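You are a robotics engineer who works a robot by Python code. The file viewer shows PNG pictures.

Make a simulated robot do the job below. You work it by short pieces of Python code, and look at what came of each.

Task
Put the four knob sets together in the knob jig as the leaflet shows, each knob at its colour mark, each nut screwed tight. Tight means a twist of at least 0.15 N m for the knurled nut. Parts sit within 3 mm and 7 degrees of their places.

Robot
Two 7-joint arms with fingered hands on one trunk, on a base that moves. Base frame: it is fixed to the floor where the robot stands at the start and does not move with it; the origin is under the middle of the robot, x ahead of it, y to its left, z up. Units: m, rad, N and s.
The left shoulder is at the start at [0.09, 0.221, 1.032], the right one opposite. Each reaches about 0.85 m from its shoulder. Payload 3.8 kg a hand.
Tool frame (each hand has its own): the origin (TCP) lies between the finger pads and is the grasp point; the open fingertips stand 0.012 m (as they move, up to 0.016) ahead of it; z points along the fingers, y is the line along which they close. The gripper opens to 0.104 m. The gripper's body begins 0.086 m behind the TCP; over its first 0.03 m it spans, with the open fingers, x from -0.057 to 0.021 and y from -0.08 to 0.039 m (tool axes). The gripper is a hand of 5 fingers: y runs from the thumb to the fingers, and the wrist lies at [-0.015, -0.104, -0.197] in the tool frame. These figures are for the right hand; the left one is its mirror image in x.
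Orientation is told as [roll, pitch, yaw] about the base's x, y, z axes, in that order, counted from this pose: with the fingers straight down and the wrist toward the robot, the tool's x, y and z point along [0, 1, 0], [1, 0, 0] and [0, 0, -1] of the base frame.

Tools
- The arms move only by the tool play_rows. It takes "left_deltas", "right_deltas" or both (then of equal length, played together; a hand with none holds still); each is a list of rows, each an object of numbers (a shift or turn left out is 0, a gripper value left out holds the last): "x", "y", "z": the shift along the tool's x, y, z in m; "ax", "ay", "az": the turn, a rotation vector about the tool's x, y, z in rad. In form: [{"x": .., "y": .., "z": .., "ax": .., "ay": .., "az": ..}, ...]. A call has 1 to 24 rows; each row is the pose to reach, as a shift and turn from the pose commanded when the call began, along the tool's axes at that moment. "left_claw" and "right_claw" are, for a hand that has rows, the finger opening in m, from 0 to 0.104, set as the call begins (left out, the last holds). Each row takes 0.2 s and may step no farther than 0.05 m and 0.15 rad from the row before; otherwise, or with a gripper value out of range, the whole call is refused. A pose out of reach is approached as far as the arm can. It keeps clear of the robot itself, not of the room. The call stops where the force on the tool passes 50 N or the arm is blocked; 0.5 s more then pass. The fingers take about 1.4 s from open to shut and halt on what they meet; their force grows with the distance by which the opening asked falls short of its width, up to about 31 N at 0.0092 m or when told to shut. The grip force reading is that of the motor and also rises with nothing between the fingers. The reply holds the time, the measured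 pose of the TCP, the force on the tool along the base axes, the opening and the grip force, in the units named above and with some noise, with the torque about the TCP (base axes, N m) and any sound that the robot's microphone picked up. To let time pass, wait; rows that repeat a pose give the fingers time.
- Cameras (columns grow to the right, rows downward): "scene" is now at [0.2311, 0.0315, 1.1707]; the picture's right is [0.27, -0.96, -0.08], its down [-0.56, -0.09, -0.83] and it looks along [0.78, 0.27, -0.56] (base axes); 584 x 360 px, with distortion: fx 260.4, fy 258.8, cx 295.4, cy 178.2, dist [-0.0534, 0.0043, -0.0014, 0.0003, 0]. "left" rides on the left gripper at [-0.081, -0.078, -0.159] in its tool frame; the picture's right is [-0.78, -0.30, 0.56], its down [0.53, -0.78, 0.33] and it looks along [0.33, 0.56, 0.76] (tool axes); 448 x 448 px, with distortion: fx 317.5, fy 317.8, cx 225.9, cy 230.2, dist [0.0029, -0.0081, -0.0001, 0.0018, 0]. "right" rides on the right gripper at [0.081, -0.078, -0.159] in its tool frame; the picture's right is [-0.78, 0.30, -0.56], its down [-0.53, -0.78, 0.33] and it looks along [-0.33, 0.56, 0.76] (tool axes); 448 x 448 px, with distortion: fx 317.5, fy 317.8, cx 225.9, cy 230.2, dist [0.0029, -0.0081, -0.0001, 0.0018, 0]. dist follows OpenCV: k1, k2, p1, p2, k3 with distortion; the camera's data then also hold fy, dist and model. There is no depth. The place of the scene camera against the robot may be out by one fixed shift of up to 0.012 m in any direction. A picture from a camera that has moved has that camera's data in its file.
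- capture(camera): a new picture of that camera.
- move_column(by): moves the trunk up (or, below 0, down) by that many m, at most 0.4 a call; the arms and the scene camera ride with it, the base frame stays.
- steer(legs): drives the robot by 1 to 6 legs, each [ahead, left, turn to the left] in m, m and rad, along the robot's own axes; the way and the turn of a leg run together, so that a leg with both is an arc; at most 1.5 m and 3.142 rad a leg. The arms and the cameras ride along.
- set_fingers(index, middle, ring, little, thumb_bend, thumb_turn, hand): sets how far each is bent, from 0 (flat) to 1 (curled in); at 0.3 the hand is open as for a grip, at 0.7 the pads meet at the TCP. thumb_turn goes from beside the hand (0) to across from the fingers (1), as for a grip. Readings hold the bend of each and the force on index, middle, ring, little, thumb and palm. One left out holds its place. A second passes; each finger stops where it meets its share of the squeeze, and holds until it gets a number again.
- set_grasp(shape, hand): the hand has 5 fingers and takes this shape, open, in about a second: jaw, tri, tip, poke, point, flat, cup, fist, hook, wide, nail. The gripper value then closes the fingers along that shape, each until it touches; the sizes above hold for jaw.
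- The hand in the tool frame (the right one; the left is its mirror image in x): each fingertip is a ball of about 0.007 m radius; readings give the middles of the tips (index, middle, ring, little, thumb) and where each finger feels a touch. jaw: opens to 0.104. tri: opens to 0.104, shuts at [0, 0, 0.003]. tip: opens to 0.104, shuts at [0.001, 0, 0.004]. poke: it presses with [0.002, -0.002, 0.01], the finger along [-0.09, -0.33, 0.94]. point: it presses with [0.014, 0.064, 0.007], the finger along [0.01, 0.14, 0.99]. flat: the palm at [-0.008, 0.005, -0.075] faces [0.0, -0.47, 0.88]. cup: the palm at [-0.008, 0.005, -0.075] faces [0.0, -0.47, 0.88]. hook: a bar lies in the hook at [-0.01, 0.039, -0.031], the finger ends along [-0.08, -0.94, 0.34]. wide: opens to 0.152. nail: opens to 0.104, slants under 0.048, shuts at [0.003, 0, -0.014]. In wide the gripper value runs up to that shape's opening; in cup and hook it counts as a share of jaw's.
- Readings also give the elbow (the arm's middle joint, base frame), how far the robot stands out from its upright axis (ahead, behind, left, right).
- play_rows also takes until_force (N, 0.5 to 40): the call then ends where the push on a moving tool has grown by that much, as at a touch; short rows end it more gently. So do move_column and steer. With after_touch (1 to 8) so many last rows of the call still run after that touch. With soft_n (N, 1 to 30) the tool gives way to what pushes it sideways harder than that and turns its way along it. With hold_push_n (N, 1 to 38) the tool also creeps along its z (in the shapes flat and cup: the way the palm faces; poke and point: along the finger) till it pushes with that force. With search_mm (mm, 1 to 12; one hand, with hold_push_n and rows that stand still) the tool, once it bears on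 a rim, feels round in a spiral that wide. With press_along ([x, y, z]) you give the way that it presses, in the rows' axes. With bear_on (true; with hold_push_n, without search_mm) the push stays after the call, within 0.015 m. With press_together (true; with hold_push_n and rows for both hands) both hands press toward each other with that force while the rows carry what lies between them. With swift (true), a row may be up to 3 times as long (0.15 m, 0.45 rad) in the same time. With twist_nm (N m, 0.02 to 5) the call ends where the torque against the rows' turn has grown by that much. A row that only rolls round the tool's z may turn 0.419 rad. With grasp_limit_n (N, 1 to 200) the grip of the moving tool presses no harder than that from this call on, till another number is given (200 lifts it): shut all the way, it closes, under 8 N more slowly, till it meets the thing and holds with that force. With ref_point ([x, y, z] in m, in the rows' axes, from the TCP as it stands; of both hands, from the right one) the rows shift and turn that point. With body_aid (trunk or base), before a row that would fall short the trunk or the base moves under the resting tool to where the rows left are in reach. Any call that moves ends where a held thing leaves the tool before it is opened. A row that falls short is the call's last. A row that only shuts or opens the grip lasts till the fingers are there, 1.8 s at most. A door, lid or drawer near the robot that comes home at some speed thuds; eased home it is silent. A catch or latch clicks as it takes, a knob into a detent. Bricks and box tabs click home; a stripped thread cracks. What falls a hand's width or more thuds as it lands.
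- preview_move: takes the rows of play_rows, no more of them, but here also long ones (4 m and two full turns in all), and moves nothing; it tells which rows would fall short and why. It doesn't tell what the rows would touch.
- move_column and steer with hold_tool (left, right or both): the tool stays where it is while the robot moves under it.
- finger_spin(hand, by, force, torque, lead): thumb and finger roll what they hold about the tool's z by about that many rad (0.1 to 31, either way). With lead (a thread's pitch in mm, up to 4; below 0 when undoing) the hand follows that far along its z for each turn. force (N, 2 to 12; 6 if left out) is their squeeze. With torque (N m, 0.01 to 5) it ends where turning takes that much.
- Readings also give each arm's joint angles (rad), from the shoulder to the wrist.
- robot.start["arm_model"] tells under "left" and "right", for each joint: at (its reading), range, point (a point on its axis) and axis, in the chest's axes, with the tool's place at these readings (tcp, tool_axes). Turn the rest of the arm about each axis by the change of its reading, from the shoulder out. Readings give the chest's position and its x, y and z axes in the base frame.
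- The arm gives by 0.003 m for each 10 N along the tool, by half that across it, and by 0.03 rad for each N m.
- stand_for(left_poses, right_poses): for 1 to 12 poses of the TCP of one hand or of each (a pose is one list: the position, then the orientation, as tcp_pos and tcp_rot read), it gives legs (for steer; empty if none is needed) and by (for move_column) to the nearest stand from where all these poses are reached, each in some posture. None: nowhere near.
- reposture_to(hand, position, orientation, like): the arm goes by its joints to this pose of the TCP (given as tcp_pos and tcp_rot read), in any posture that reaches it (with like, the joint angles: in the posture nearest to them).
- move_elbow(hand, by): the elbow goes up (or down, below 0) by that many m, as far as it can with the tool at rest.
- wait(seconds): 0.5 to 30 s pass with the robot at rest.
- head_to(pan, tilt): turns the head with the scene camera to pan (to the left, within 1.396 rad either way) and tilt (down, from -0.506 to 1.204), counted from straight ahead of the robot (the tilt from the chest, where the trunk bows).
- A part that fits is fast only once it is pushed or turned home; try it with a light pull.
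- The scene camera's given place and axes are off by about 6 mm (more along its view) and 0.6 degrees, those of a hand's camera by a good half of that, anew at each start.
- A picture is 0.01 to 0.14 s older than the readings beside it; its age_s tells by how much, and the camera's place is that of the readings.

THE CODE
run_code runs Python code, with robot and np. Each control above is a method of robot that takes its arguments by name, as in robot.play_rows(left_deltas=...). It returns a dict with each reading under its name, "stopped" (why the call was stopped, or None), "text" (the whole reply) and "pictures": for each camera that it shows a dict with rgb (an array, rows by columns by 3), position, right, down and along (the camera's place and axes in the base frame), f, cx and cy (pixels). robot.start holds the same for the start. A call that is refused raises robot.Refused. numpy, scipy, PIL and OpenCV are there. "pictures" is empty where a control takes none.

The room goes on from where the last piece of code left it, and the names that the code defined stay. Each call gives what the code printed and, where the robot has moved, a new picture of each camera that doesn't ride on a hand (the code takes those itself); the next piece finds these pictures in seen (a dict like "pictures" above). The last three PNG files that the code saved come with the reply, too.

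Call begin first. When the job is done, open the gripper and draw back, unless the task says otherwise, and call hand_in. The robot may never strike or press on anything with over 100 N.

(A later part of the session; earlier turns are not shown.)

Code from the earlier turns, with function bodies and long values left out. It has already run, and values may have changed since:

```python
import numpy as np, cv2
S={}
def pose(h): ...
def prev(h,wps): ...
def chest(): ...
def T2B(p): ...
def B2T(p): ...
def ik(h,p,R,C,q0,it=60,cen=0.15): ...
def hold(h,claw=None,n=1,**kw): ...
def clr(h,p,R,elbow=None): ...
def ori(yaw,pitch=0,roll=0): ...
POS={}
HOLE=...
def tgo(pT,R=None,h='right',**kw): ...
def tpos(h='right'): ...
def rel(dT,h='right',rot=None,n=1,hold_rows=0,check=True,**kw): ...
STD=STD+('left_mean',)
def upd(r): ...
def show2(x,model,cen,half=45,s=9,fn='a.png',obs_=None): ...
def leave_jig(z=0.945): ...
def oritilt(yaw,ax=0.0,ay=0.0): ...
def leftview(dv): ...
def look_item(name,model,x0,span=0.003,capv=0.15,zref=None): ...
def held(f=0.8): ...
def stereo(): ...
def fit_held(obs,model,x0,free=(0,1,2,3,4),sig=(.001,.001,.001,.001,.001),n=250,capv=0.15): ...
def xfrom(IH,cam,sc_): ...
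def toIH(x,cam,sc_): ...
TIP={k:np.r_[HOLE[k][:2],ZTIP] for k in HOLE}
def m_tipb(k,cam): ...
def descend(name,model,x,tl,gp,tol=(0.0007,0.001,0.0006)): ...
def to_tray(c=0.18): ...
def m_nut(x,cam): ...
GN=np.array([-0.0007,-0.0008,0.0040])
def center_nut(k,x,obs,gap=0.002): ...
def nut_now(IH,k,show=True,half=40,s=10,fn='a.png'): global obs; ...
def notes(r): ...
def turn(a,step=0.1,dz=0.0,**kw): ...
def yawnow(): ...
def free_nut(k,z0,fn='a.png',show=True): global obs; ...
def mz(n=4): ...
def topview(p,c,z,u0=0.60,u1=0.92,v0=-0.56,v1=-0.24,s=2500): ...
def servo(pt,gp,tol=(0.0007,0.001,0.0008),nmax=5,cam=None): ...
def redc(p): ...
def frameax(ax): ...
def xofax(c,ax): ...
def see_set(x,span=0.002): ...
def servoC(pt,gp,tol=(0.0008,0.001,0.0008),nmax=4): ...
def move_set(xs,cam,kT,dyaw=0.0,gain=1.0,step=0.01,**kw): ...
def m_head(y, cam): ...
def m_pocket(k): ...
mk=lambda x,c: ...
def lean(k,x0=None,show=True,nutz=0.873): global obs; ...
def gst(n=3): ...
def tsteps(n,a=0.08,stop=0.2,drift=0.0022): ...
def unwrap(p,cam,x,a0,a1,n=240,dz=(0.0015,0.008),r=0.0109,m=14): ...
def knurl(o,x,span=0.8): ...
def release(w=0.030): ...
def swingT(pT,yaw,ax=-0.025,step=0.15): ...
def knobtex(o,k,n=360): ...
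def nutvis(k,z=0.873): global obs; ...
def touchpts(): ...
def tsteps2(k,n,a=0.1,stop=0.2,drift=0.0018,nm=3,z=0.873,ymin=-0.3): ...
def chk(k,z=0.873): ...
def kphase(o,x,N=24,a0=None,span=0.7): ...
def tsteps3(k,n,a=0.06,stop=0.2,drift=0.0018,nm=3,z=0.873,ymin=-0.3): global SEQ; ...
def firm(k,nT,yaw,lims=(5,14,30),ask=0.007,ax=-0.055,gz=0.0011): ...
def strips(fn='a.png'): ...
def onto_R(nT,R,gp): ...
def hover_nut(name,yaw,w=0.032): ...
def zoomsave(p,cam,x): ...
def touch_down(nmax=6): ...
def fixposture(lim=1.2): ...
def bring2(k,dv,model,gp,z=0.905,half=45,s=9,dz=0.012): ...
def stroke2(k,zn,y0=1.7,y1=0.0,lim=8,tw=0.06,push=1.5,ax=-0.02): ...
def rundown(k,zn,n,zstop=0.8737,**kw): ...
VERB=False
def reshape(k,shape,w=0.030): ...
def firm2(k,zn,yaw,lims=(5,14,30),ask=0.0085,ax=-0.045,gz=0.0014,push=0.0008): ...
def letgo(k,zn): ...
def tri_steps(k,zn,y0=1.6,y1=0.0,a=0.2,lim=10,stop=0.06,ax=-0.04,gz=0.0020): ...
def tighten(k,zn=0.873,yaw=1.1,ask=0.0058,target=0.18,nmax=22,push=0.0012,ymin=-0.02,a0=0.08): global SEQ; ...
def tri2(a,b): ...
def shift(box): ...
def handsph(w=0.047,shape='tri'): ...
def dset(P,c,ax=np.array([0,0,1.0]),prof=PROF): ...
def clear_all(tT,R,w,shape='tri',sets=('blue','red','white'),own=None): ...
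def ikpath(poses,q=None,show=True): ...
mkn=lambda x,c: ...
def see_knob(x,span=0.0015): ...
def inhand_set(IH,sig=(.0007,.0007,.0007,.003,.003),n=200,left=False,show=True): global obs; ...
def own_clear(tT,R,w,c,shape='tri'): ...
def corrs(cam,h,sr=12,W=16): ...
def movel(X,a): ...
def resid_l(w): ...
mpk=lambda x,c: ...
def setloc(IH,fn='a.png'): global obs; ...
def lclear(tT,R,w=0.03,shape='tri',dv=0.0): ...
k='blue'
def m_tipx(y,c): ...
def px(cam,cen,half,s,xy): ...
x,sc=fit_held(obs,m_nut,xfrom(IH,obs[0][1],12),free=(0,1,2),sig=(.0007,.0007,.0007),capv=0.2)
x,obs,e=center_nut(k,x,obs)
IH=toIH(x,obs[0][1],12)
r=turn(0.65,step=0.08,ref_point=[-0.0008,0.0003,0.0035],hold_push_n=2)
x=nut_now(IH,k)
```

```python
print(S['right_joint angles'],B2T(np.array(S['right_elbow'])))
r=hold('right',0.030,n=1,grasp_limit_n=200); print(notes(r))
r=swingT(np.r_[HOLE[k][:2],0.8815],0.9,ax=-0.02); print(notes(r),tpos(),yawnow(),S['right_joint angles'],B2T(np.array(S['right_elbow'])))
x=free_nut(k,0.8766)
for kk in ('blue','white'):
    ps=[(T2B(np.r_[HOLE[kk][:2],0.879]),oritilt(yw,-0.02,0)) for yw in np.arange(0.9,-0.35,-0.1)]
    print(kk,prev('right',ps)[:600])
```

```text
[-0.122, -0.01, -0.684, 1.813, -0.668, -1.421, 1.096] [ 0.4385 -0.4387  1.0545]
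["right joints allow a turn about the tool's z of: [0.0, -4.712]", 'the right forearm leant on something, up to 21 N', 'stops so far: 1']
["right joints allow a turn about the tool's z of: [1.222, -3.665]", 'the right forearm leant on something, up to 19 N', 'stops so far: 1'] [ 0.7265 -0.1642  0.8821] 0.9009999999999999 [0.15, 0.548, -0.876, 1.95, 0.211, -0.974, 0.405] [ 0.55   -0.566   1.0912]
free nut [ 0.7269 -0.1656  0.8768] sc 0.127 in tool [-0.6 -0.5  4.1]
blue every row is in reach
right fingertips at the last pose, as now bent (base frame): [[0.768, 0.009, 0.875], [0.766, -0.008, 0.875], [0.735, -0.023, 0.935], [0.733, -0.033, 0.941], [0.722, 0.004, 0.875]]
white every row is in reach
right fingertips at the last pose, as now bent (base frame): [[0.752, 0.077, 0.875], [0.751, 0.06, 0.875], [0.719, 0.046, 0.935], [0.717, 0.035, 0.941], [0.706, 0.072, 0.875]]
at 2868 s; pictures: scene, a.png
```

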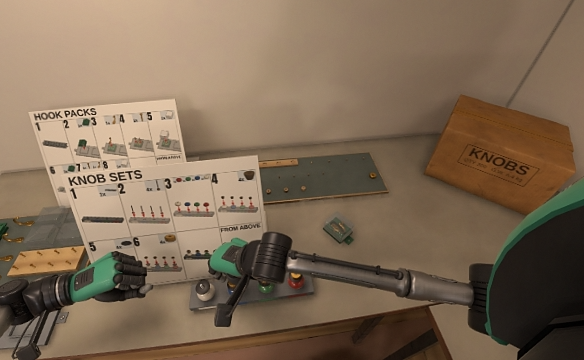

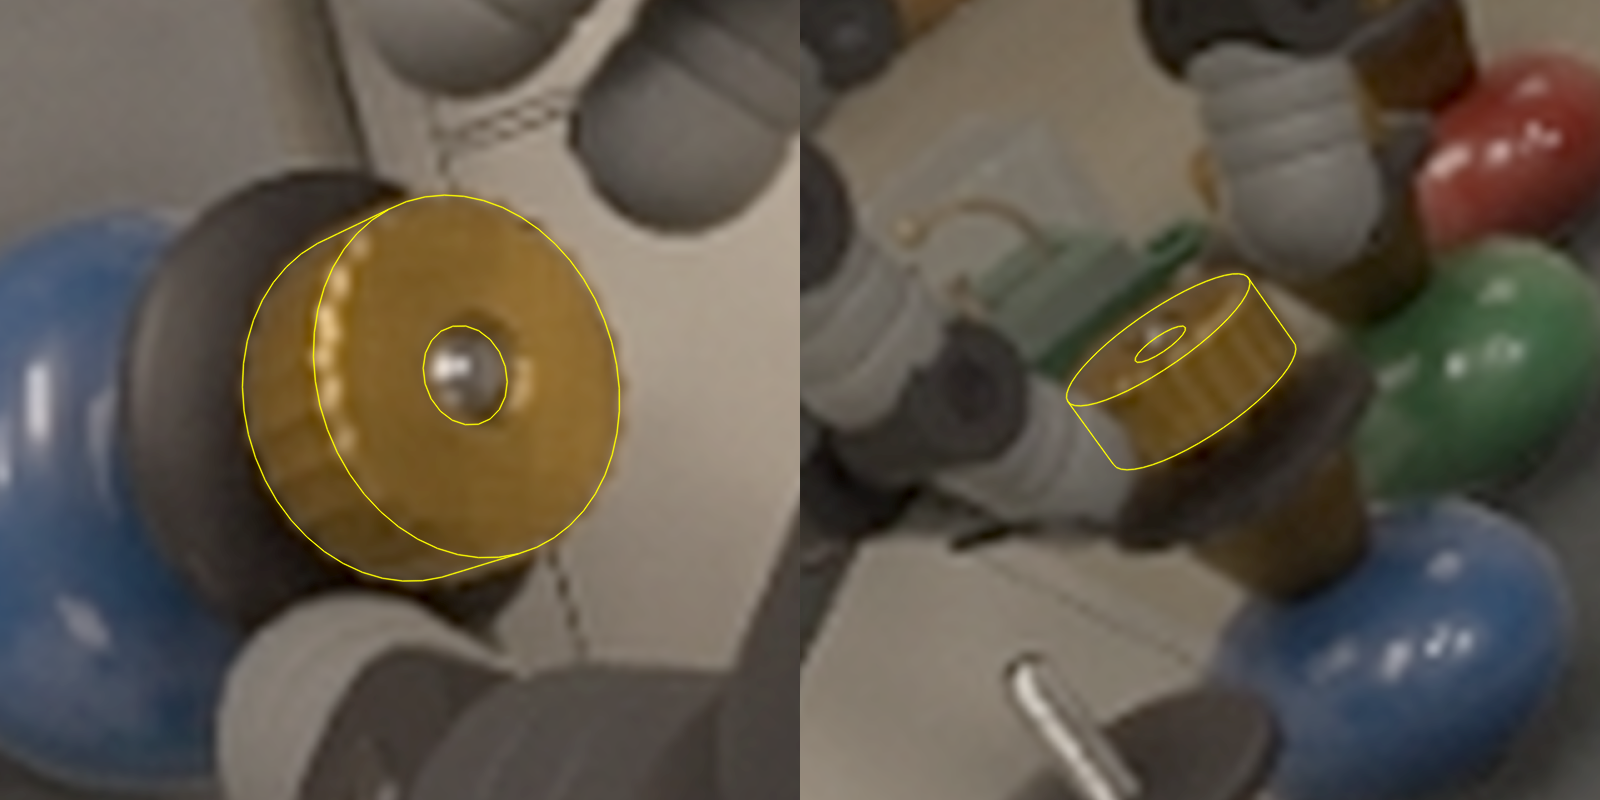

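```python
AXIS=B2T(np.array([0.4214,-0.159,0]))[:2]
def bodyd(el,wr):
    a=B2T(np.array(el))[:2]; b=B2T(np.array(wr))[:2]; t=np.clip((AXIS-a)@(b-a)/((b-a)@(b-a)),0,1); return np.linalg.norm(a+t*(b-a)-AXIS)
WR=np.array([-0.015,-0.104,-0.197])
def bodynow():
    p,R=pose('right'); return bodyd(S['right_elbow'],p+R@WR)
print('now',bodynow(),'at contact',bodyd(T2B([0.4385,-0.4387,1.0545]),T2B([0.7268,-0.1674,0.8794])+ori(-0.131)@WR))
for kk in ('green','blue','white'):
    q=np.array(S['right_joint angles'])
    for yw in (0.9,1.3,1.7,2.0,2.3,2.6,2.0,1.4,0.9,0.7,0.5,0.3,0.0):
        pT=np.r_[HOLE[kk][:2],0.877]; R=oritilt(yw,-0.02,0); q,e,mg,pts=ik('right',T2B(pT),R,chest(),q); c=clear_all(pT,R,0.03,'tri',[s for s in HOLE if s!=kk])
        if yw in(0.9,1.7,2.0,2.3,2.6,0.7,0.5,0.3,0.0): print(kk,yw,'mg %.2f j2 %.2f body %.3f'%(mg,q[1],bodyd(pts[3],T2B(pT)+R@WR)),'sets',min(c[s] for s in HOLE if s!=kk),'leaf',c['leaf'],'left',lclear(pT,R)[0],np.round(clr('right',T2B(pT),R,pts[3]),3))
```

```text
now 0.2790456405254411 at contact 0.15880702341334016
green 0.9 mg 0.46 j2 0.78 body 0.304 sets 25.8 leaf 42.3 left 168 [0.046 0.466 0.063]
green 1.7 mg 0.67 j2 0.88 body 0.382 sets 17.1 leaf 49.5 left 154 [0.054 0.441 0.063]
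green 2.0 mg 0.79 j2 0.80 body 0.396 sets 17.8 leaf 51.8 left 155 [0.057 0.411 0.063]
green 2.3 mg 0.83 j2 0.72 body 0.402 sets 24.2 leaf 46.4 left 160 [0.051 0.387 0.063]
green 2.6 mg 0.67 j2 0.64 body 0.404 sets 30.1 leaf 31.7 left 153 [0.029 0.37  0.063]
green 2.0 mg 0.79 j2 0.80 body 0.396 sets 17.8 leaf 51.8 left 155 [0.057 0.411 0.063]
green 0.9 mg 0.46 j2 0.81 body 0.305 sets 25.8 leaf 42.3 left 168 [0.046 0.466 0.063]
green 0.7 mg 0.44 j2 0.74 body 0.284 sets 28.5 leaf 38.9 left 172 [0.048 0.468 0.063]
green 0.5 mg 0.43 j2 0.66 body 0.265 sets 31.9 leaf 36.6 left 177 [0.052 0.472 0.063]
green 0.3 mg 0.45 j2 0.56 body 0.247 sets 36.0 leaf 35.5 left 168 [0.051 0.477 0.063]
green 0.0 mg 0.49 j2 0.36 body 0.216 sets 42.8 leaf 36.4 left 139 [0.05  0.48  0.063]
blue 0.9 mg 0.58 j2 0.55 body 0.280 sets 25.7 leaf 42.6 left 99 [0.046 0.466 0.063]
blue 1.7 mg 0.78 j2 0.67 body 0.360 sets 17.0 leaf 49.7 left 86 [0.055 0.441 0.063]
blue 2.0 mg 0.91 j2 0.60 body 0.373 sets 17.8 leaf 51.8 left 86 [0.057 0.412 0.063]
blue 2.3 mg 0.83 j2 0.52 body 0.379 sets 24.2 leaf 43.0 left 92 [0.04  0.387 0.063]
blue 2.6 mg 0.68 j2 0.43 body 0.380 sets 30.1 leaf 28.2 left 85 [0.025 0.37  0.063]
blue 2.0 mg 0.91 j2 0.61 body 0.374 sets 17.8 leaf 51.8 left 86 [0.057 0.412 0.063]
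blue 0.9 mg 0.58 j2 0.58 body 0.283 sets 25.7 leaf 42.6 left 99 [0.046 0.466 0.063]
blue 0.7 mg 0.57 j2 0.52 body 0.262 sets 28.4 leaf 39.1 left 104 [0.048 0.468 0.063]
blue 0.5 mg 0.58 j2 0.44 body 0.242 sets 31.8 leaf 36.8 left 109 [0.052 0.472 0.063]
blue 0.3 mg 0.60 j2 0.34 body 0.222 sets 35.8 leaf 35.8 left 115 [0.052 0.478 0.063]
blue 0.0 mg 0.57 j2 0.16 body 0.191 sets 42.7 leaf 36.7 left 88 [0.05  0.48  0.063]
white 0.9 mg 0.75 j2 0.35 body 0.262 sets 30.4 leaf 42.6 left 32 [0.047 0.466 0.063]
white 1.7 mg 0.85 j2 0.45 body 0.341 sets 23.5 leaf 49.8 left 22 [0.055 0.441 0.063]
white 2.0 mg 0.79 j2 0.39 body 0.352 sets 26.7 leaf 51.8 left 20 [0.057 0.412 0.063]
white 2.3 mg 0.71 j2 0.30 body 0.354 sets 31.6 leaf 43.1 left 24 [0.04  0.387 0.063]
white 2.6 mg 0.60 j2 0.20 body 0.348 sets 38.5 leaf 28.3 left 18 [0.025 0.37  0.063]
white 2.0 mg 0.80 j2 0.40 body 0.354 sets 26.7 leaf 51.8 left 20 [0.057 0.412 0.063]
white 0.9 mg 0.75 j2 0.38 body 0.269 sets 30.4 leaf 42.6 left 32 [0.047 0.466 0.063]
white 0.7 mg 0.73 j2 0.33 body 0.250 sets 34.7 leaf 39.1 left 36 [0.048 0.468 0.063]
white 0.5 mg 0.66 j2 0.26 body 0.232 sets 39.6 leaf 36.9 left 41 [0.052 0.472 0.063]
white 0.3 mg 0.58 j2 0.18 body 0.215 sets 44.3 leaf 35.8 left 47 [0.052 0.478 0.063]
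white 0.0 mg 0.44 j2 0.04 body 0.189 sets 42.7 leaf 36.7 left 40 [0.05  0.48  0.063]
at 2868 s; pictures: none, as the robot has not moved
```

```python
ALARM=[]
def upd(r):
    if 'left_tcp_pos' in r: S.clear(); S.update({k:v for k,v in r.items() if k!='pictures'})
    ex=[l for l in r['text'].split('\n') if not l.startswith(STD)]
    al=[l for l in ex if any(w in l for w in ('leant','blocked','sound','thud','crack','click','struck'))]
    if al: print('  !!',' | '.join(al)); ALARM.append(al)
    if ex and VERB: print('  >',' | '.join(ex))
    return r
upd(robot.wait(seconds=0.5)); print(notes(S))
zn=rundown(k,0.8767,2,zstop=0.8738,y0=2.2,y1=0.5); print(bodynow(),S['right_joint angles'])
```

```text
['stops so far: 1']
turned 1.70 Mz 0.0 Fz 1.4 f [3.9, 3.5, 6.7] held [-0.7  0.2 -0.4] free [ 0.2 -0.3] 0.8764 0.14 
turned 1.70 Mz 0.02 Fz 2.5 f [4.3, 3.5, 6.3] held [-0.6  1.  -0.2] free [ 0.2 -0.1] 0.8762 0.14 
zn 0.8762
0.23453307693156347 [0.03, 0.386, -0.824, 1.936, -0.155, -1.154, 0.759]
at 2893 s; pictures: scene, a.png
```

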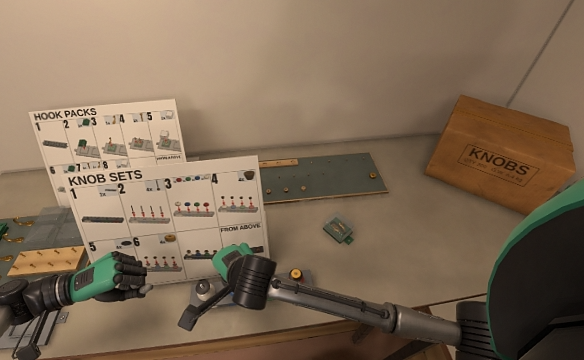

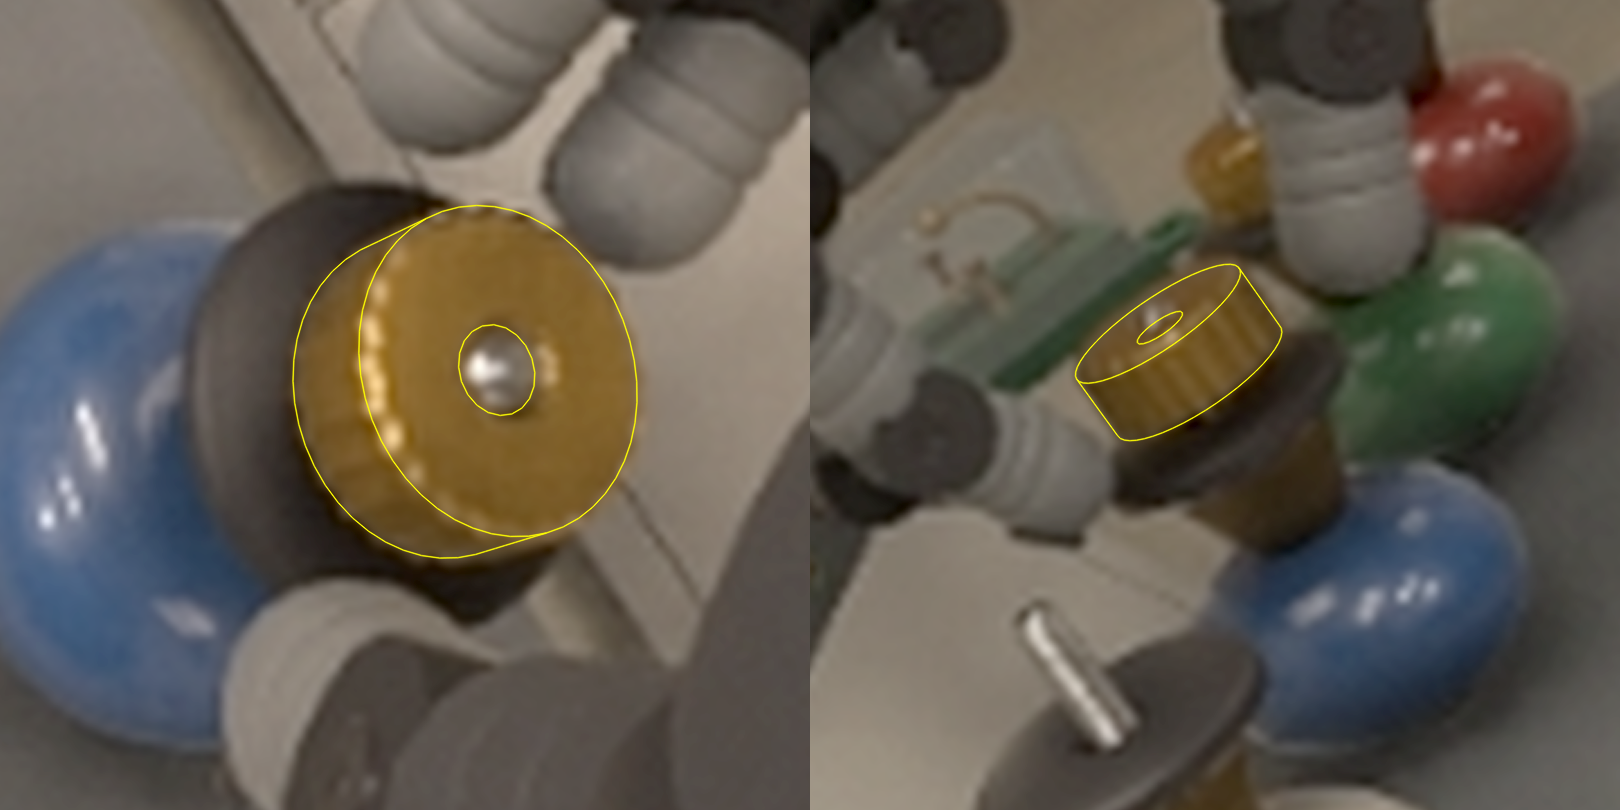

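```python
zn=rundown(k,zn,6,zstop=0.8738,y0=2.2,y1=0.5); print(bodynow(),ALARM)
```

```text
loc: only 4 points right
turned 1.70 Mz 0.0 Fz 1.5 f [4.5, 3.3, 6.8] held [-0.4  0.2  0.3] free [ 0.1 -0.4] 0.876 0.13 
loc: only 4 points right
loc: only 4 points right
loc: only 4 points right
turned 1.70 Mz -0.01 Fz 3.0 f [5.2, 5.3, 7.5] held [-0.2  0.2 -0.5] free [ 0.2 -0.3] 0.8758 0.14 
loc: only 4 points right
turned 1.71 Mz 0.01 Fz 1.6 f [4.7, 3.8, 7.5] held [ 0.1  1.2 -0.2] free [ 0.1 -0.2] 0.8756 0.13 
loc: only 4 points right
loc: only 4 points right
turned 1.70 Mz 0.03 Fz 1.0 f [4.5, 2.9, 7.1] held [0.  1.2 0.3] free [-0.  -0.1] 0.8756 0.14 
loc: only 4 points right
loc: only 4 points right
turned 1.70 Mz 0.03 Fz 0.8 f [4.4, 2.8, 7.0] held [0.1 0.7 0.7] free [ 0.2 -0.2] 0.8752 0.14 
turned 1.70 Mz 0.05 Fz 1.0 f [4.3, 2.6, 6.9] held [-0.6  2.4  0.4] free [ 0.3 -0.3] 0.8749 0.14 
zn 0.875
0.23322092193992355 []
at 2971 s; pictures: scene, a.png
```

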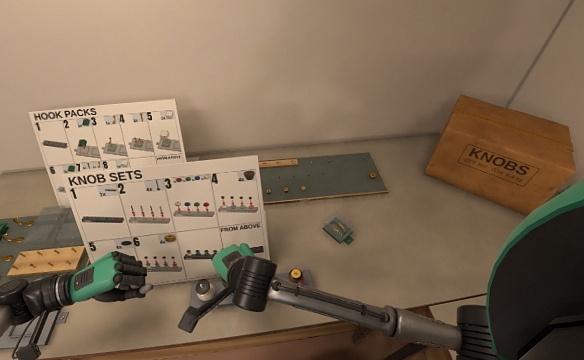

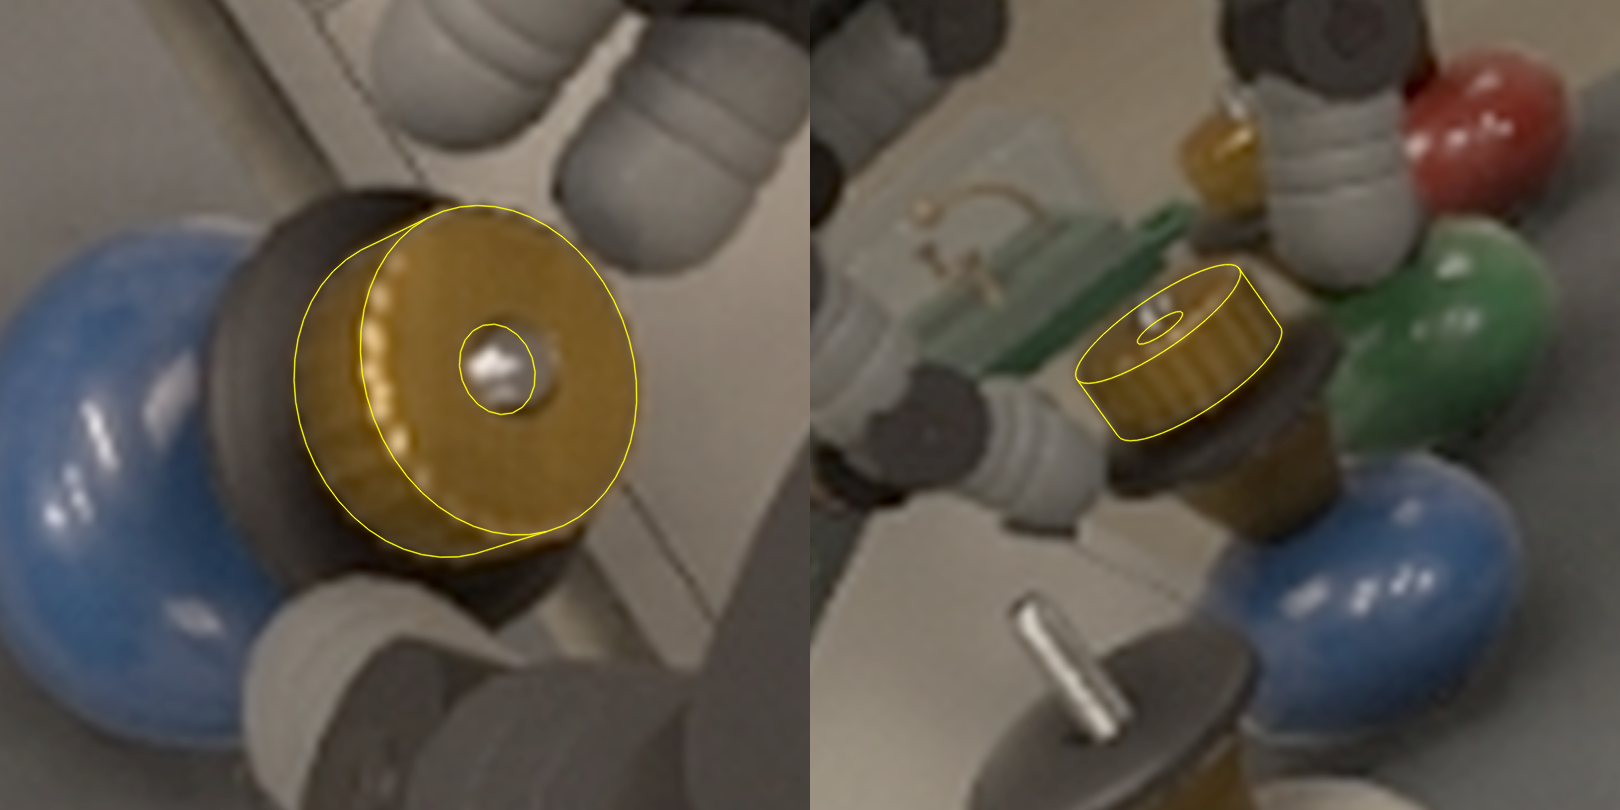

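```python
zn=rundown(k,zn,7,zstop=0.8738,y0=2.05,y1=0.45); print(bodynow(),ALARM)
```

```text
loc: only 2 points right
loc: only 2 points right
loc: only 1 points right
turned 1.60 Mz -0.03 Fz 0.1 f [4.0, 3.3, 6.5] held [-0.3  1.1  0.8] free [-0.1 -0.1] 0.8749 0.14 
loc: only 2 points right
turned 1.60 Mz 0.05 Fz 1.8 f [3.2, 6.9, 7.4] held [-0.8  1.2  0.4] free [ 0.1 -0.1] 0.8745 0.13 
loc: only 1 points right
loc: only 1 points right
turned 1.60 Mz 0.04 Fz 3.4 f [4.0, 4.0, 7.0] held [-0.2  1.3  0.3] free [ 0.  -0.2] 0.8744 0.14 
loc: only 2 points right
loc: only 2 points right
turned 1.59 Mz -0.03 Fz 1.9 f [2.2, 2.9, 4.4] held [-1.8  1.   0.7] free [-0.  -0.1] 0.8743 0.13 
loc: only 1 points right
loc: only 2 points right
turned 1.60 Mz 0.04 Fz 2.1 f [3.9, 5.0, 6.7] held [-0.5  0.5  0.8] free [0.1 0. ] 0.874 0.14 
loc: only 1 points right
loc: only 2 points right
loc: only 2 points right
turned 1.60 Mz 0.05 Fz 2.7 f [3.1, 5.1, 5.4] held [-0.4  1.3  0.8] free [0.1 0. ] 0.8739 0.13 
loc: only 2 points right
loc: only 3 points right
loc: only 3 points right
turned 1.60 Mz 0.0 Fz 1.7 f [3.0, 5.3, 6.2] held [-0.9  1.2  1.2] free [-0.  -0.2] 0.8736 0.14 
zn 0.8736
0.22839330300682517 []
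at 3059 s; pictures: scene, a.png
```

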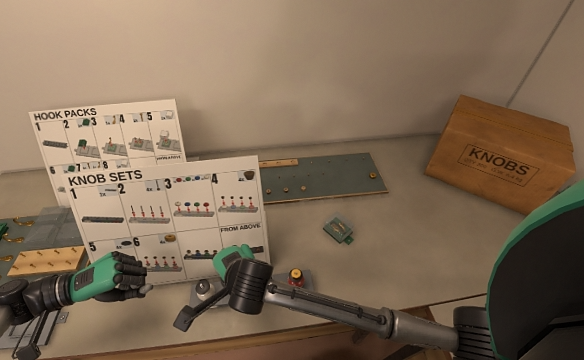

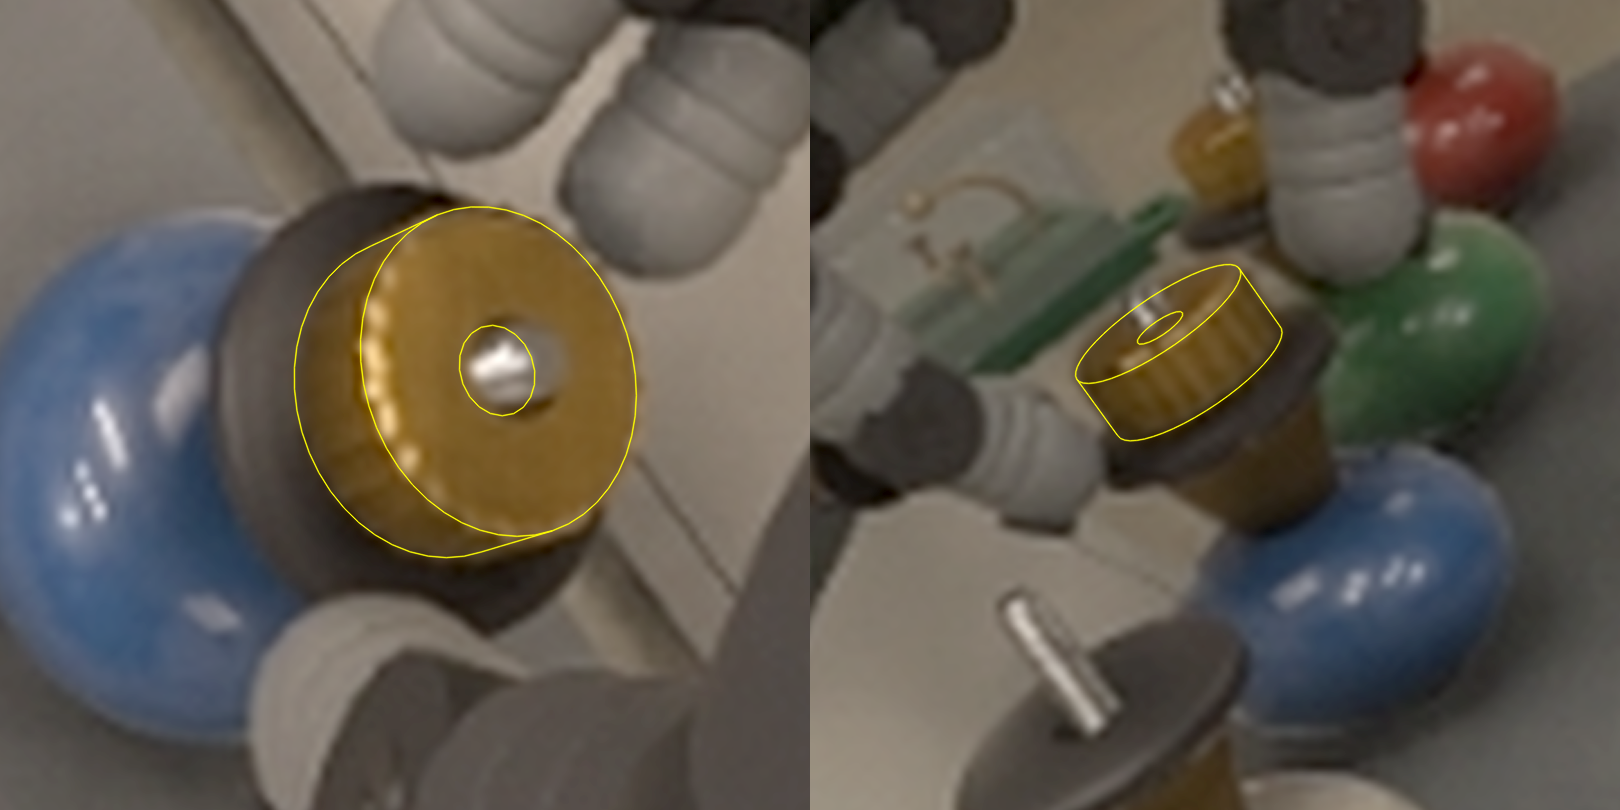

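```python
for i in range(2):
    res,x=tri_steps(k,zn,y0=1.7,y1=0.45); zn=0.5*(zn-0.00015)+0.5*x[2]; print('zn',round(zn,5))
    if res!='range': break
show2(x,m_nut,T2B(x[:3]-[0,0,0.012]),half=45,s=9)
```

```text
nut - wanted, tool mm [-0.3 -0.   0.4] 2
yaw 1.49 Mz 0.010 F [-0.  -0.1  0.8] f 3.5 4.3 8.1 nut [-1.2  1.8  2.6] 0.8736 tz [4.6, 2.4, 2.8] 
yaw 1.30 Mz 0.010 F [-0.4 -0.1  0.9] f 4.1 3.9 8.1 nut [-1.   1.2  2.8] 0.8733 tz [4.2, 2.9, 3.5] 
yaw 1.09 Mz 0.017 F [-0.8 -0.3  1.6] f 4.3 3.9 8.3 nut [-0.8  1.7  2.3] 0.8739 tz [4.5, 3.1, 2.5] 
yaw 0.90 Mz 0.023 F [-0.6 -0.1  1.7] f 5.8 5.3 8.9 nut [-0.8  1.1  2.7] 0.8734 tz [4.0, 3.2, 3.0] 
yaw 0.69 Mz -0.003 F [-0.4  0.2  0.8] f 6.0 5.2 8.8 nut [-0.5  1.6  2.6] 0.8736 tz [4.4, 3.1, 2.8] 
yaw 0.50 Mz 0.033 F [-0.2 -0.2  1.3] f 5.8 5.2 9.0 nut [-0.7  1.4  2.7] 0.8735 tz [3.6, 3.8, 3.2] 
yaw 0.498 M [ 0.    -0.005 -0.01 ] F [0.2 0.3 0.1] w 0.0292 f 0.0 0.0 0.1 I [ 9.1 22.1  4.4] T [ -0.2 -23.3   2.4] 
    nut in tool [-0.5  0.9  2.3] off [ 0.2 -0.2] 0.8735 0.137
range
zn 0.87348
nut - wanted, tool mm [-0.1  0.3  0.1] 1
yaw 1.50 Mz 0.027 F [ 0.2  0.6 -0. ] f 4.1 4.6 8.1 nut [-0.5  0.3  1.2] 0.8741 tz [4.5, 2.3, 2.4] 
yaw 1.29 Mz 0.020 F [-0.   0.2  0.2] f 4.0 4.7 7.9 nut [0.  0.3 1.5] 0.8741 tz [3.6, 2.8, 3.2] 
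yaw 1.10 Mz 0.023 F [ 0.  -0.   0.9] f 4.5 5.2 8.7 nut [0.  1.1 1.7] 0.8737 tz [4.0, 2.5, 3.2] 
yaw 0.90 Mz 0.030 F [ 0.4 -0.   0.6] f 5.0 4.8 8.6 nut [-0.3  0.2  2.1] 0.8733 tz [3.4, 3.6, 3.0] 
yaw 0.70 Mz -0.030 F [0.  0.2 0.8] f 4.1 4.7 8.3 nut [-1.   0.8  2.2] 0.8732 tz [3.9, 2.3, 2.9] 
yaw 0.50 Mz 0.020 F [0.2 0.5 0.8] f 5.1 4.9 8.2 nut [-0.7  1.2  2. ] 0.8735 tz [4.2, 4.6, 2.8] 
yaw 0.5 M [ 0.005 -0.01   0.035] F [0.  0.  0.1] w 0.0297 f 0.0 0.0 0.1 I [ 8.9 22.5  3.6] T [ -0.7 -22.1   3.3] 
    nut in tool [-0.2  1.9  2.4] off [ 0.2 -0.1] 0.8733 0.136
range
zn 0.87333
at 3118 s; pictures: scene, a.png
```

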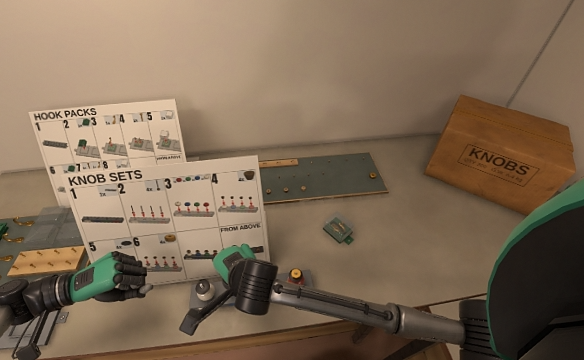

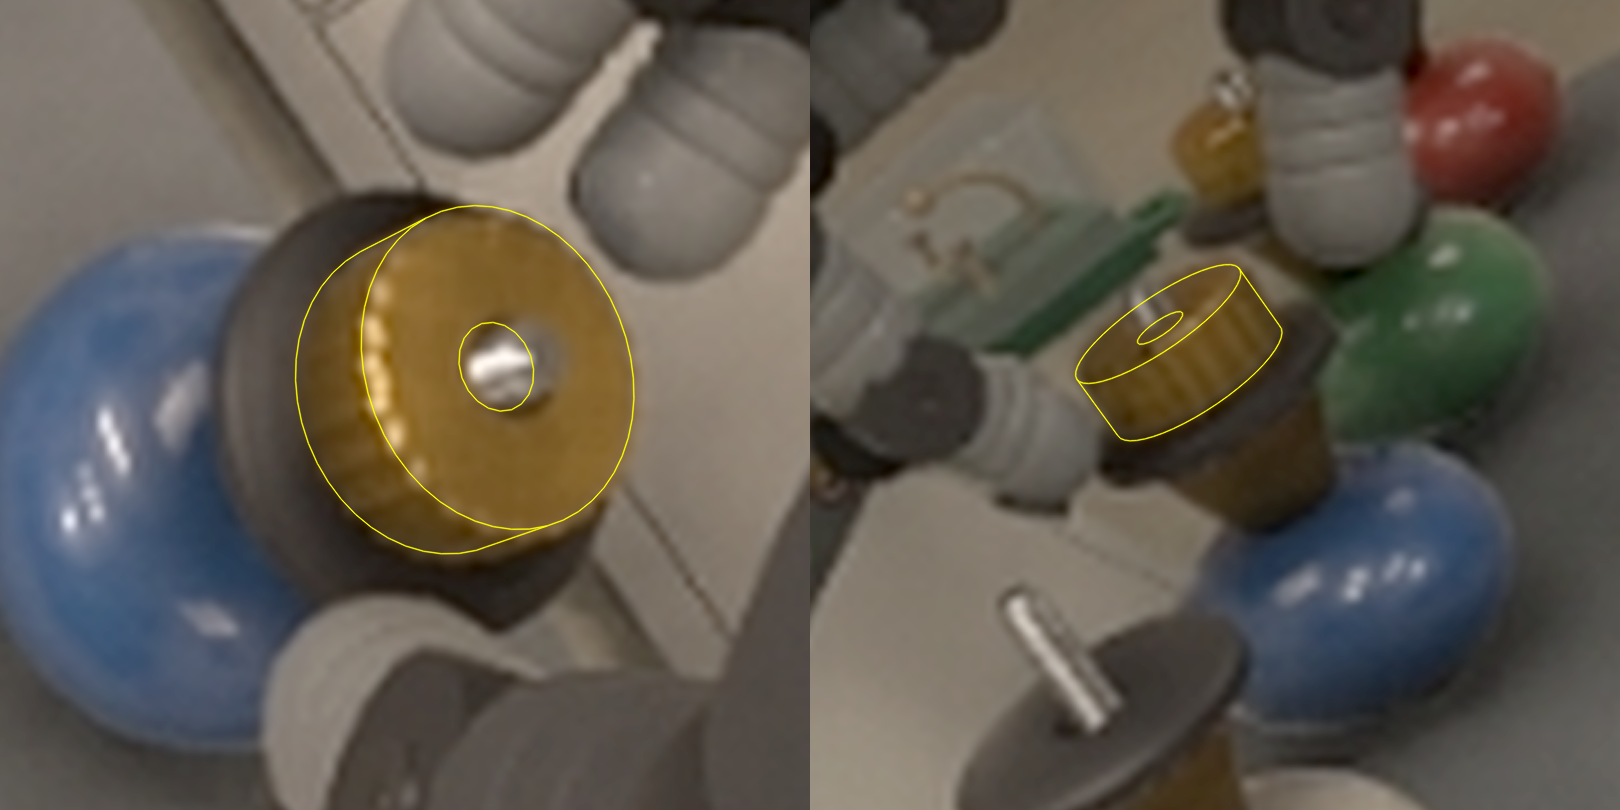

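```python
for i in range(4):
    res,x=tri_steps(k,zn,y0=1.7,y1=0.45); zn=max(0.8729,0.5*(zn-0.00015)+0.5*x[2]); print('zn',round(zn,5))
    if res!='range': break
show2(x,m_nut,T2B(x[:3]-[0,0,0.012]),half=45,s=9)
```

```text
nut - wanted, tool mm [ 0.1 -0.5  0.3] 2
yaw 1.50 Mz 0.020 F [-0.2  0.4  0.1] f 3.8 4.9 8.0 nut [-0.  -0.4  0.6] 0.8742 tz [3.2, 4.0, 1.7] 
yaw 1.30 Mz 0.003 F [-0.2  0.4  0. ] f 3.6 4.5 7.9 nut [-0.1 -1.   1.1] 0.874 tz [3.2, 2.4, 2.7] 
yaw 1.10 Mz 0.010 F [0. 0. 0.] f 3.7 5.0 8.3 nut [-0.2 -0.3  1.7] 0.8739 tz [3.1, 3.6, 3.1] 
yaw 0.90 Mz 0.020 F [-0.2 -0.1  0.7] f 4.0 5.0 8.5 nut [-0.6 -0.7  2. ] 0.8732 tz [3.4, 2.4, 3.8] 
yaw 0.70 Mz 0.017 F [0.3 0.1 0.7] f 4.4 6.0 8.8 nut [-0.7 -0.4  2. ] 0.8731 tz [2.8, 4.0, 2.9] 
yaw 0.50 Mz 0.007 F [1.1 0.1 0.2] f 4.1 7.6 8.5 nut [-0.6 -0.1  2.1] 0.8732 tz [3.9, 4.3, 2.2] 
yaw 0.498 M [-0.015  0.01   0.   ] F [0.4 0.1 0.1] w 0.0305 f 0.0 0.0 0.1 I [ 8.3 22.5  3.6] T [ -0.9 -23.7   2.9] 
    nut in tool [-1.3  0.9  2.1] off [ 0.2 -0.3] 0.8731 0.138
range
zn 0.87315
nut - wanted, tool mm [-0.3 -0.2 -0.1] 2
yaw 1.50 Mz 0.010 F [-0.2 -0.6  0.8] f 3.9 4.4 8.8 nut [-1.1  3.   1.6] 0.8729 tz [2.4, 3.0, 2.8] 
yaw 1.30 Mz 0.037 F [-0.3 -0.8  0.5] f 4.1 3.9 6.1 nut [-0.8  1.4  1.4] 0.8735 tz [3.1, 3.2, 2.4] 
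yaw 1.10 Mz 0.043 F [-0.6 -0.7  0.7] f 2.9 3.5 5.7 nut [-1.3  1.5  1.5] 0.8734 tz [3.1, 3.0, 2.8] 
yaw 0.90 Mz 0.010 F [-0.3 -0.2  0.2] f 1.8 3.5 4.7 nut [-1.7  1.3  1.8] 0.8734 tz [4.0, 3.0, 2.2] 
yaw 0.70 Mz 0.027 F [-0.5 -0.6  0.8] f 4.0 4.8 8.7 nut [-1.5  1.7  2.2] 0.8731 tz [3.3, 5.0, 3.9] 
yaw 0.50 Mz 0.047 F [-0.4 -0.3  0.5] f 3.4 4.7 8.3 nut [-2.   1.8  2.2] 0.8731 tz [3.2, 5.8, 2.9] 
yaw 0.501 M [-0.01   0.015  0.   ] F [ 0.  -0.   0.2] w 0.0319 f 0.0 0.1 0.0 I [ 8.9 22.2  4. ] T [  0.  -22.6   2.3] 
    nut in tool [-0.8  0.5  1.8] off [ 0.2 -0.2] 0.873 0.136
range
zn 0.87302
nut - wanted, tool mm [-0.3  0.2  0.2] 5
yaw 1.50 Mz 0.010 F [-0.2  0.1  0.4] f 4.7 4.5 8.2 nut [-0.3  1.2  1.7] 0.8735 tz [3.6, 4.2, 3.5] 
yaw 1.30 Mz 0.057 F [-0.7 -0.5  0.4] f 4.9 4.4 8.3 nut [-0.3  0.6  1.9] 0.8734 tz [3.9, 4.1, 3.2] 
yaw 1.10 Mz 0.030 F [-0.5 -0.2  0.7] f 5.1 4.6 8.4 nut [-0.4  1.2  2.1] 0.8732 tz [4.2, 3.6, 2.6] 
yaw 0.90 Mz 0.040 F [-0.7  0.2  0.8] f 5.1 4.4 8.2 nut [-0.3  0.6  2.3] 0.873 tz [4.4, 3.5, 3.2] 
yaw 0.70 Mz 0.067 F [-0.7  0.1  0.9] f 5.2 4.8 8.7 nut [-0.1  1.2  2.1] 0.8732 tz [4.2, 3.4, 2.6] 
yaw 0.698 M [ 0.    -0.02  -0.025] F [-0.1  0.4  0.2] w 0.0301 f 0.1 0.0 0.0 I [ 8.5 22.4  4. ] T [  0.  -22.    2.5] 
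    nut in tool [0.6 0.8 2.5] off [ 0.2 -0. ] 0.873 0.133
torque
zn 0.87295
at 3206 s; pictures: scene, a.png
```

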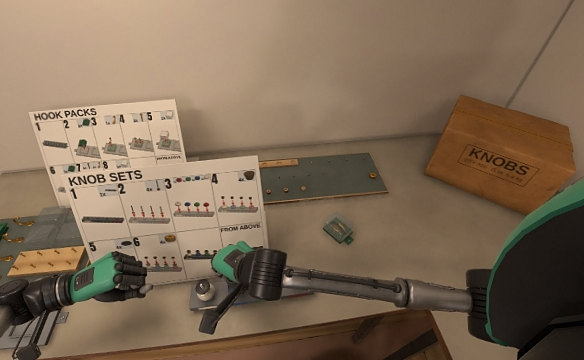

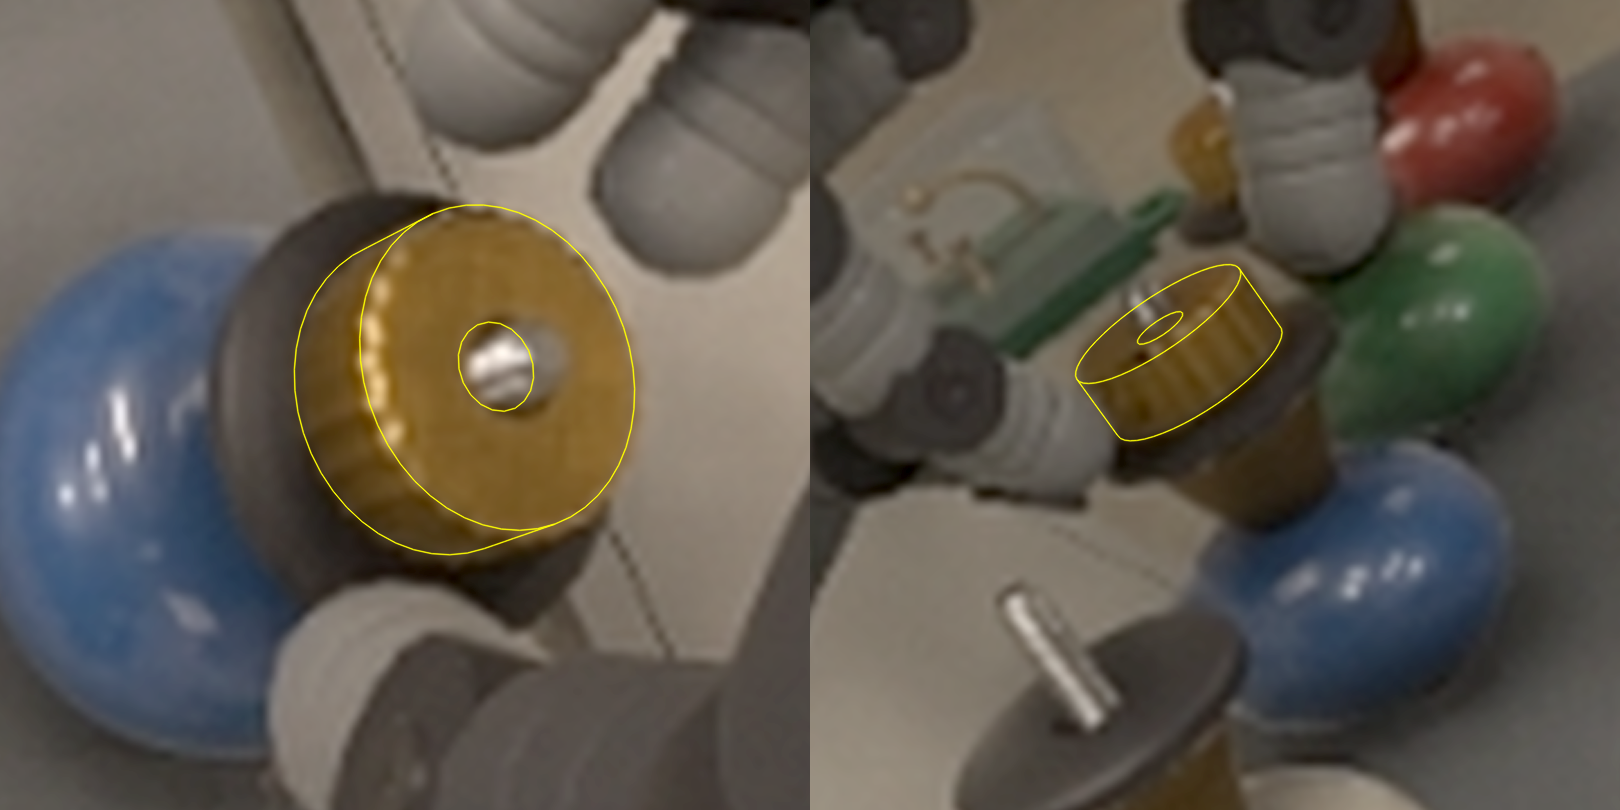

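```python
swingT(np.r_[HOLE[k][:2],tpos()[2]+0.001],0.9); leave_jig(); hold('right',0.032,n=1,grasp_limit_n=200); leftview(0); to_tray(0.24)
print(S['right_joint angles'],tpos())
for y in (0,0.3,0.6): 
    q,e,mg,pts=ik('right',T2B(POS['nutD']+[0,0,0.003]),ori(y),chest(),S['right_joint angles'])
    print(y,prev('right',[(T2B(POS['nutD']+[0,0,0.034]),ori(y)),(T2B(POS['nutD']+[0,0,0.003]),ori(y))]).split('\n')[0],np.round(q,2),round(mg,2),clr('right',T2B(POS['nutD']+[0,0,0.003]),ori(y),pts[3]))
```

```text
[0.831, 1.223, -0.555, 1.634, 1.541, -1.164, -0.377] [ 1.0016 -0.4399  0.9514]
0 every row is in reach [ 0.56  1.29 -0.59  1.37  1.11 -0.77  0.38] 1.14 (0.257, np.float64(0.152), np.float64(0.01))
0.3 every row is in reach [ 0.54  1.24 -0.49  1.26  1.42 -0.79 -0.2 ] 1.22 (0.281, np.float64(0.15), np.float64(0.01))
0.6 every row is in reach [ 0.59  1.11 -0.35  1.07  1.55 -0.99 -0.73] 1.01 (0.312, np.float64(0.142), np.float64(0.01))
at 3216 s; pictures: scene
```

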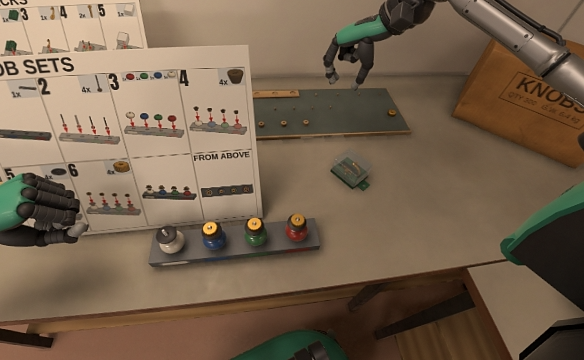

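```python
p,cam,x,tl=hover_nut('nutD',0.55,w=0.030); print(x,tl)
```

```text
clear (0.307, np.float64(0.144), np.float64(0.041)) [0.653, 1.234, -0.503, 1.166, 1.628, -0.944, -0.59]
nutD [ 1.0534 -0.6179  0.8209] sc 0.117 in tool [-1.   0.2 33.8]
[ 1.0534 -0.6179  0.8209  0.      0.    ] [-0.001   0.0002  0.0338]
at 3219 s; pictures: scene, a.png
```

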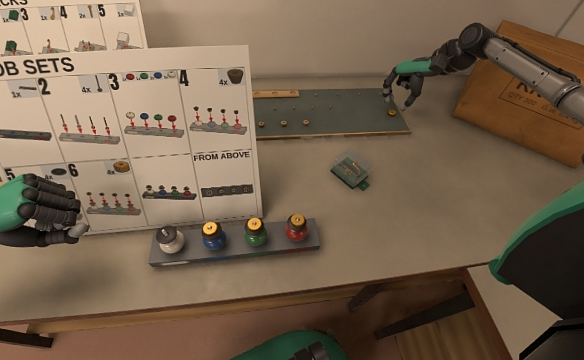

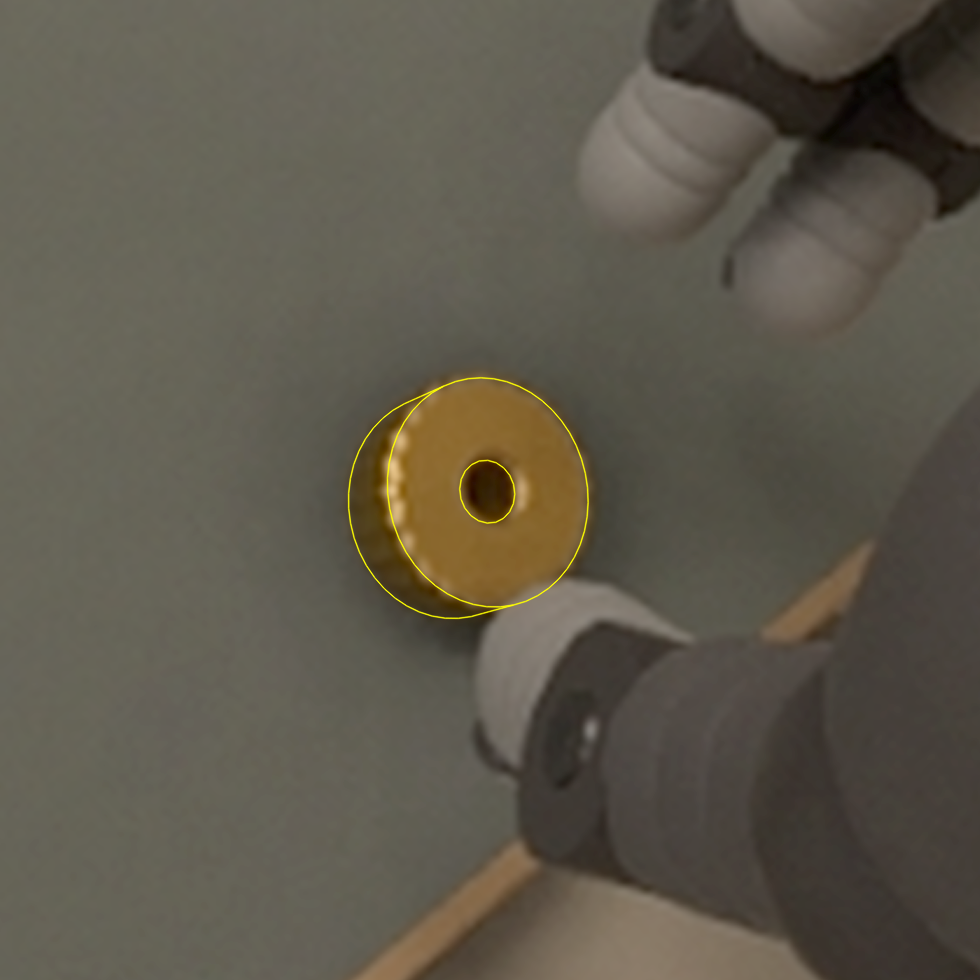

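```python
p,cam,x,tl=descend('nutD',m_nut,x,tl,GN)
touch_down()
p,cam,x,tl=look_item('nutD',m_nut,x,span=0.0015); zoomsave(p,cam,x)
```

```text
None
nutD [ 1.0539 -0.6177  0.8209] sc 0.106 in tool [-0.5 -1.1  3.2]
nutD [ 1.0538 -0.6181  0.8209] sc 0.104 in tool [-0.7 -1.6  3.1]
nutD [ 1.0543 -0.6179  0.8209] sc 0.108 in tool [-1.1 -0.7  3.9]
F 0.0,0.0 - tips [0.0088, 0.022, 0.0044] [0.0001, -0.023, 0.003] [0.0, 0.01, 0.27]
0 0.8252 [0.0, 0.0, 0.1, 0.0, 0.0, 0.0] [-0.36, 0.27, 0.3] [None, None, None, None, None]
1 0.8233 [0.0, 0.1, 0.0, 0.1, 0.4, 0.0] [-0.44, 0.29, 0.32] [None, None, None, None, [0.0051, -0.0264, 0.0114]]
2 0.8242 [0.0, 0.0, 0.0, 0.0, 1.8, 0.0] [0.15, -0.22, 1.39] [None, None, None, None, [0.0029, -0.0256, 0.0131]]
nutD [ 1.0537 -0.6177  0.8209] sc 0.106 in tool [-1.3 -1.   3. ]
at 3228 s; pictures: scene, a.png
```

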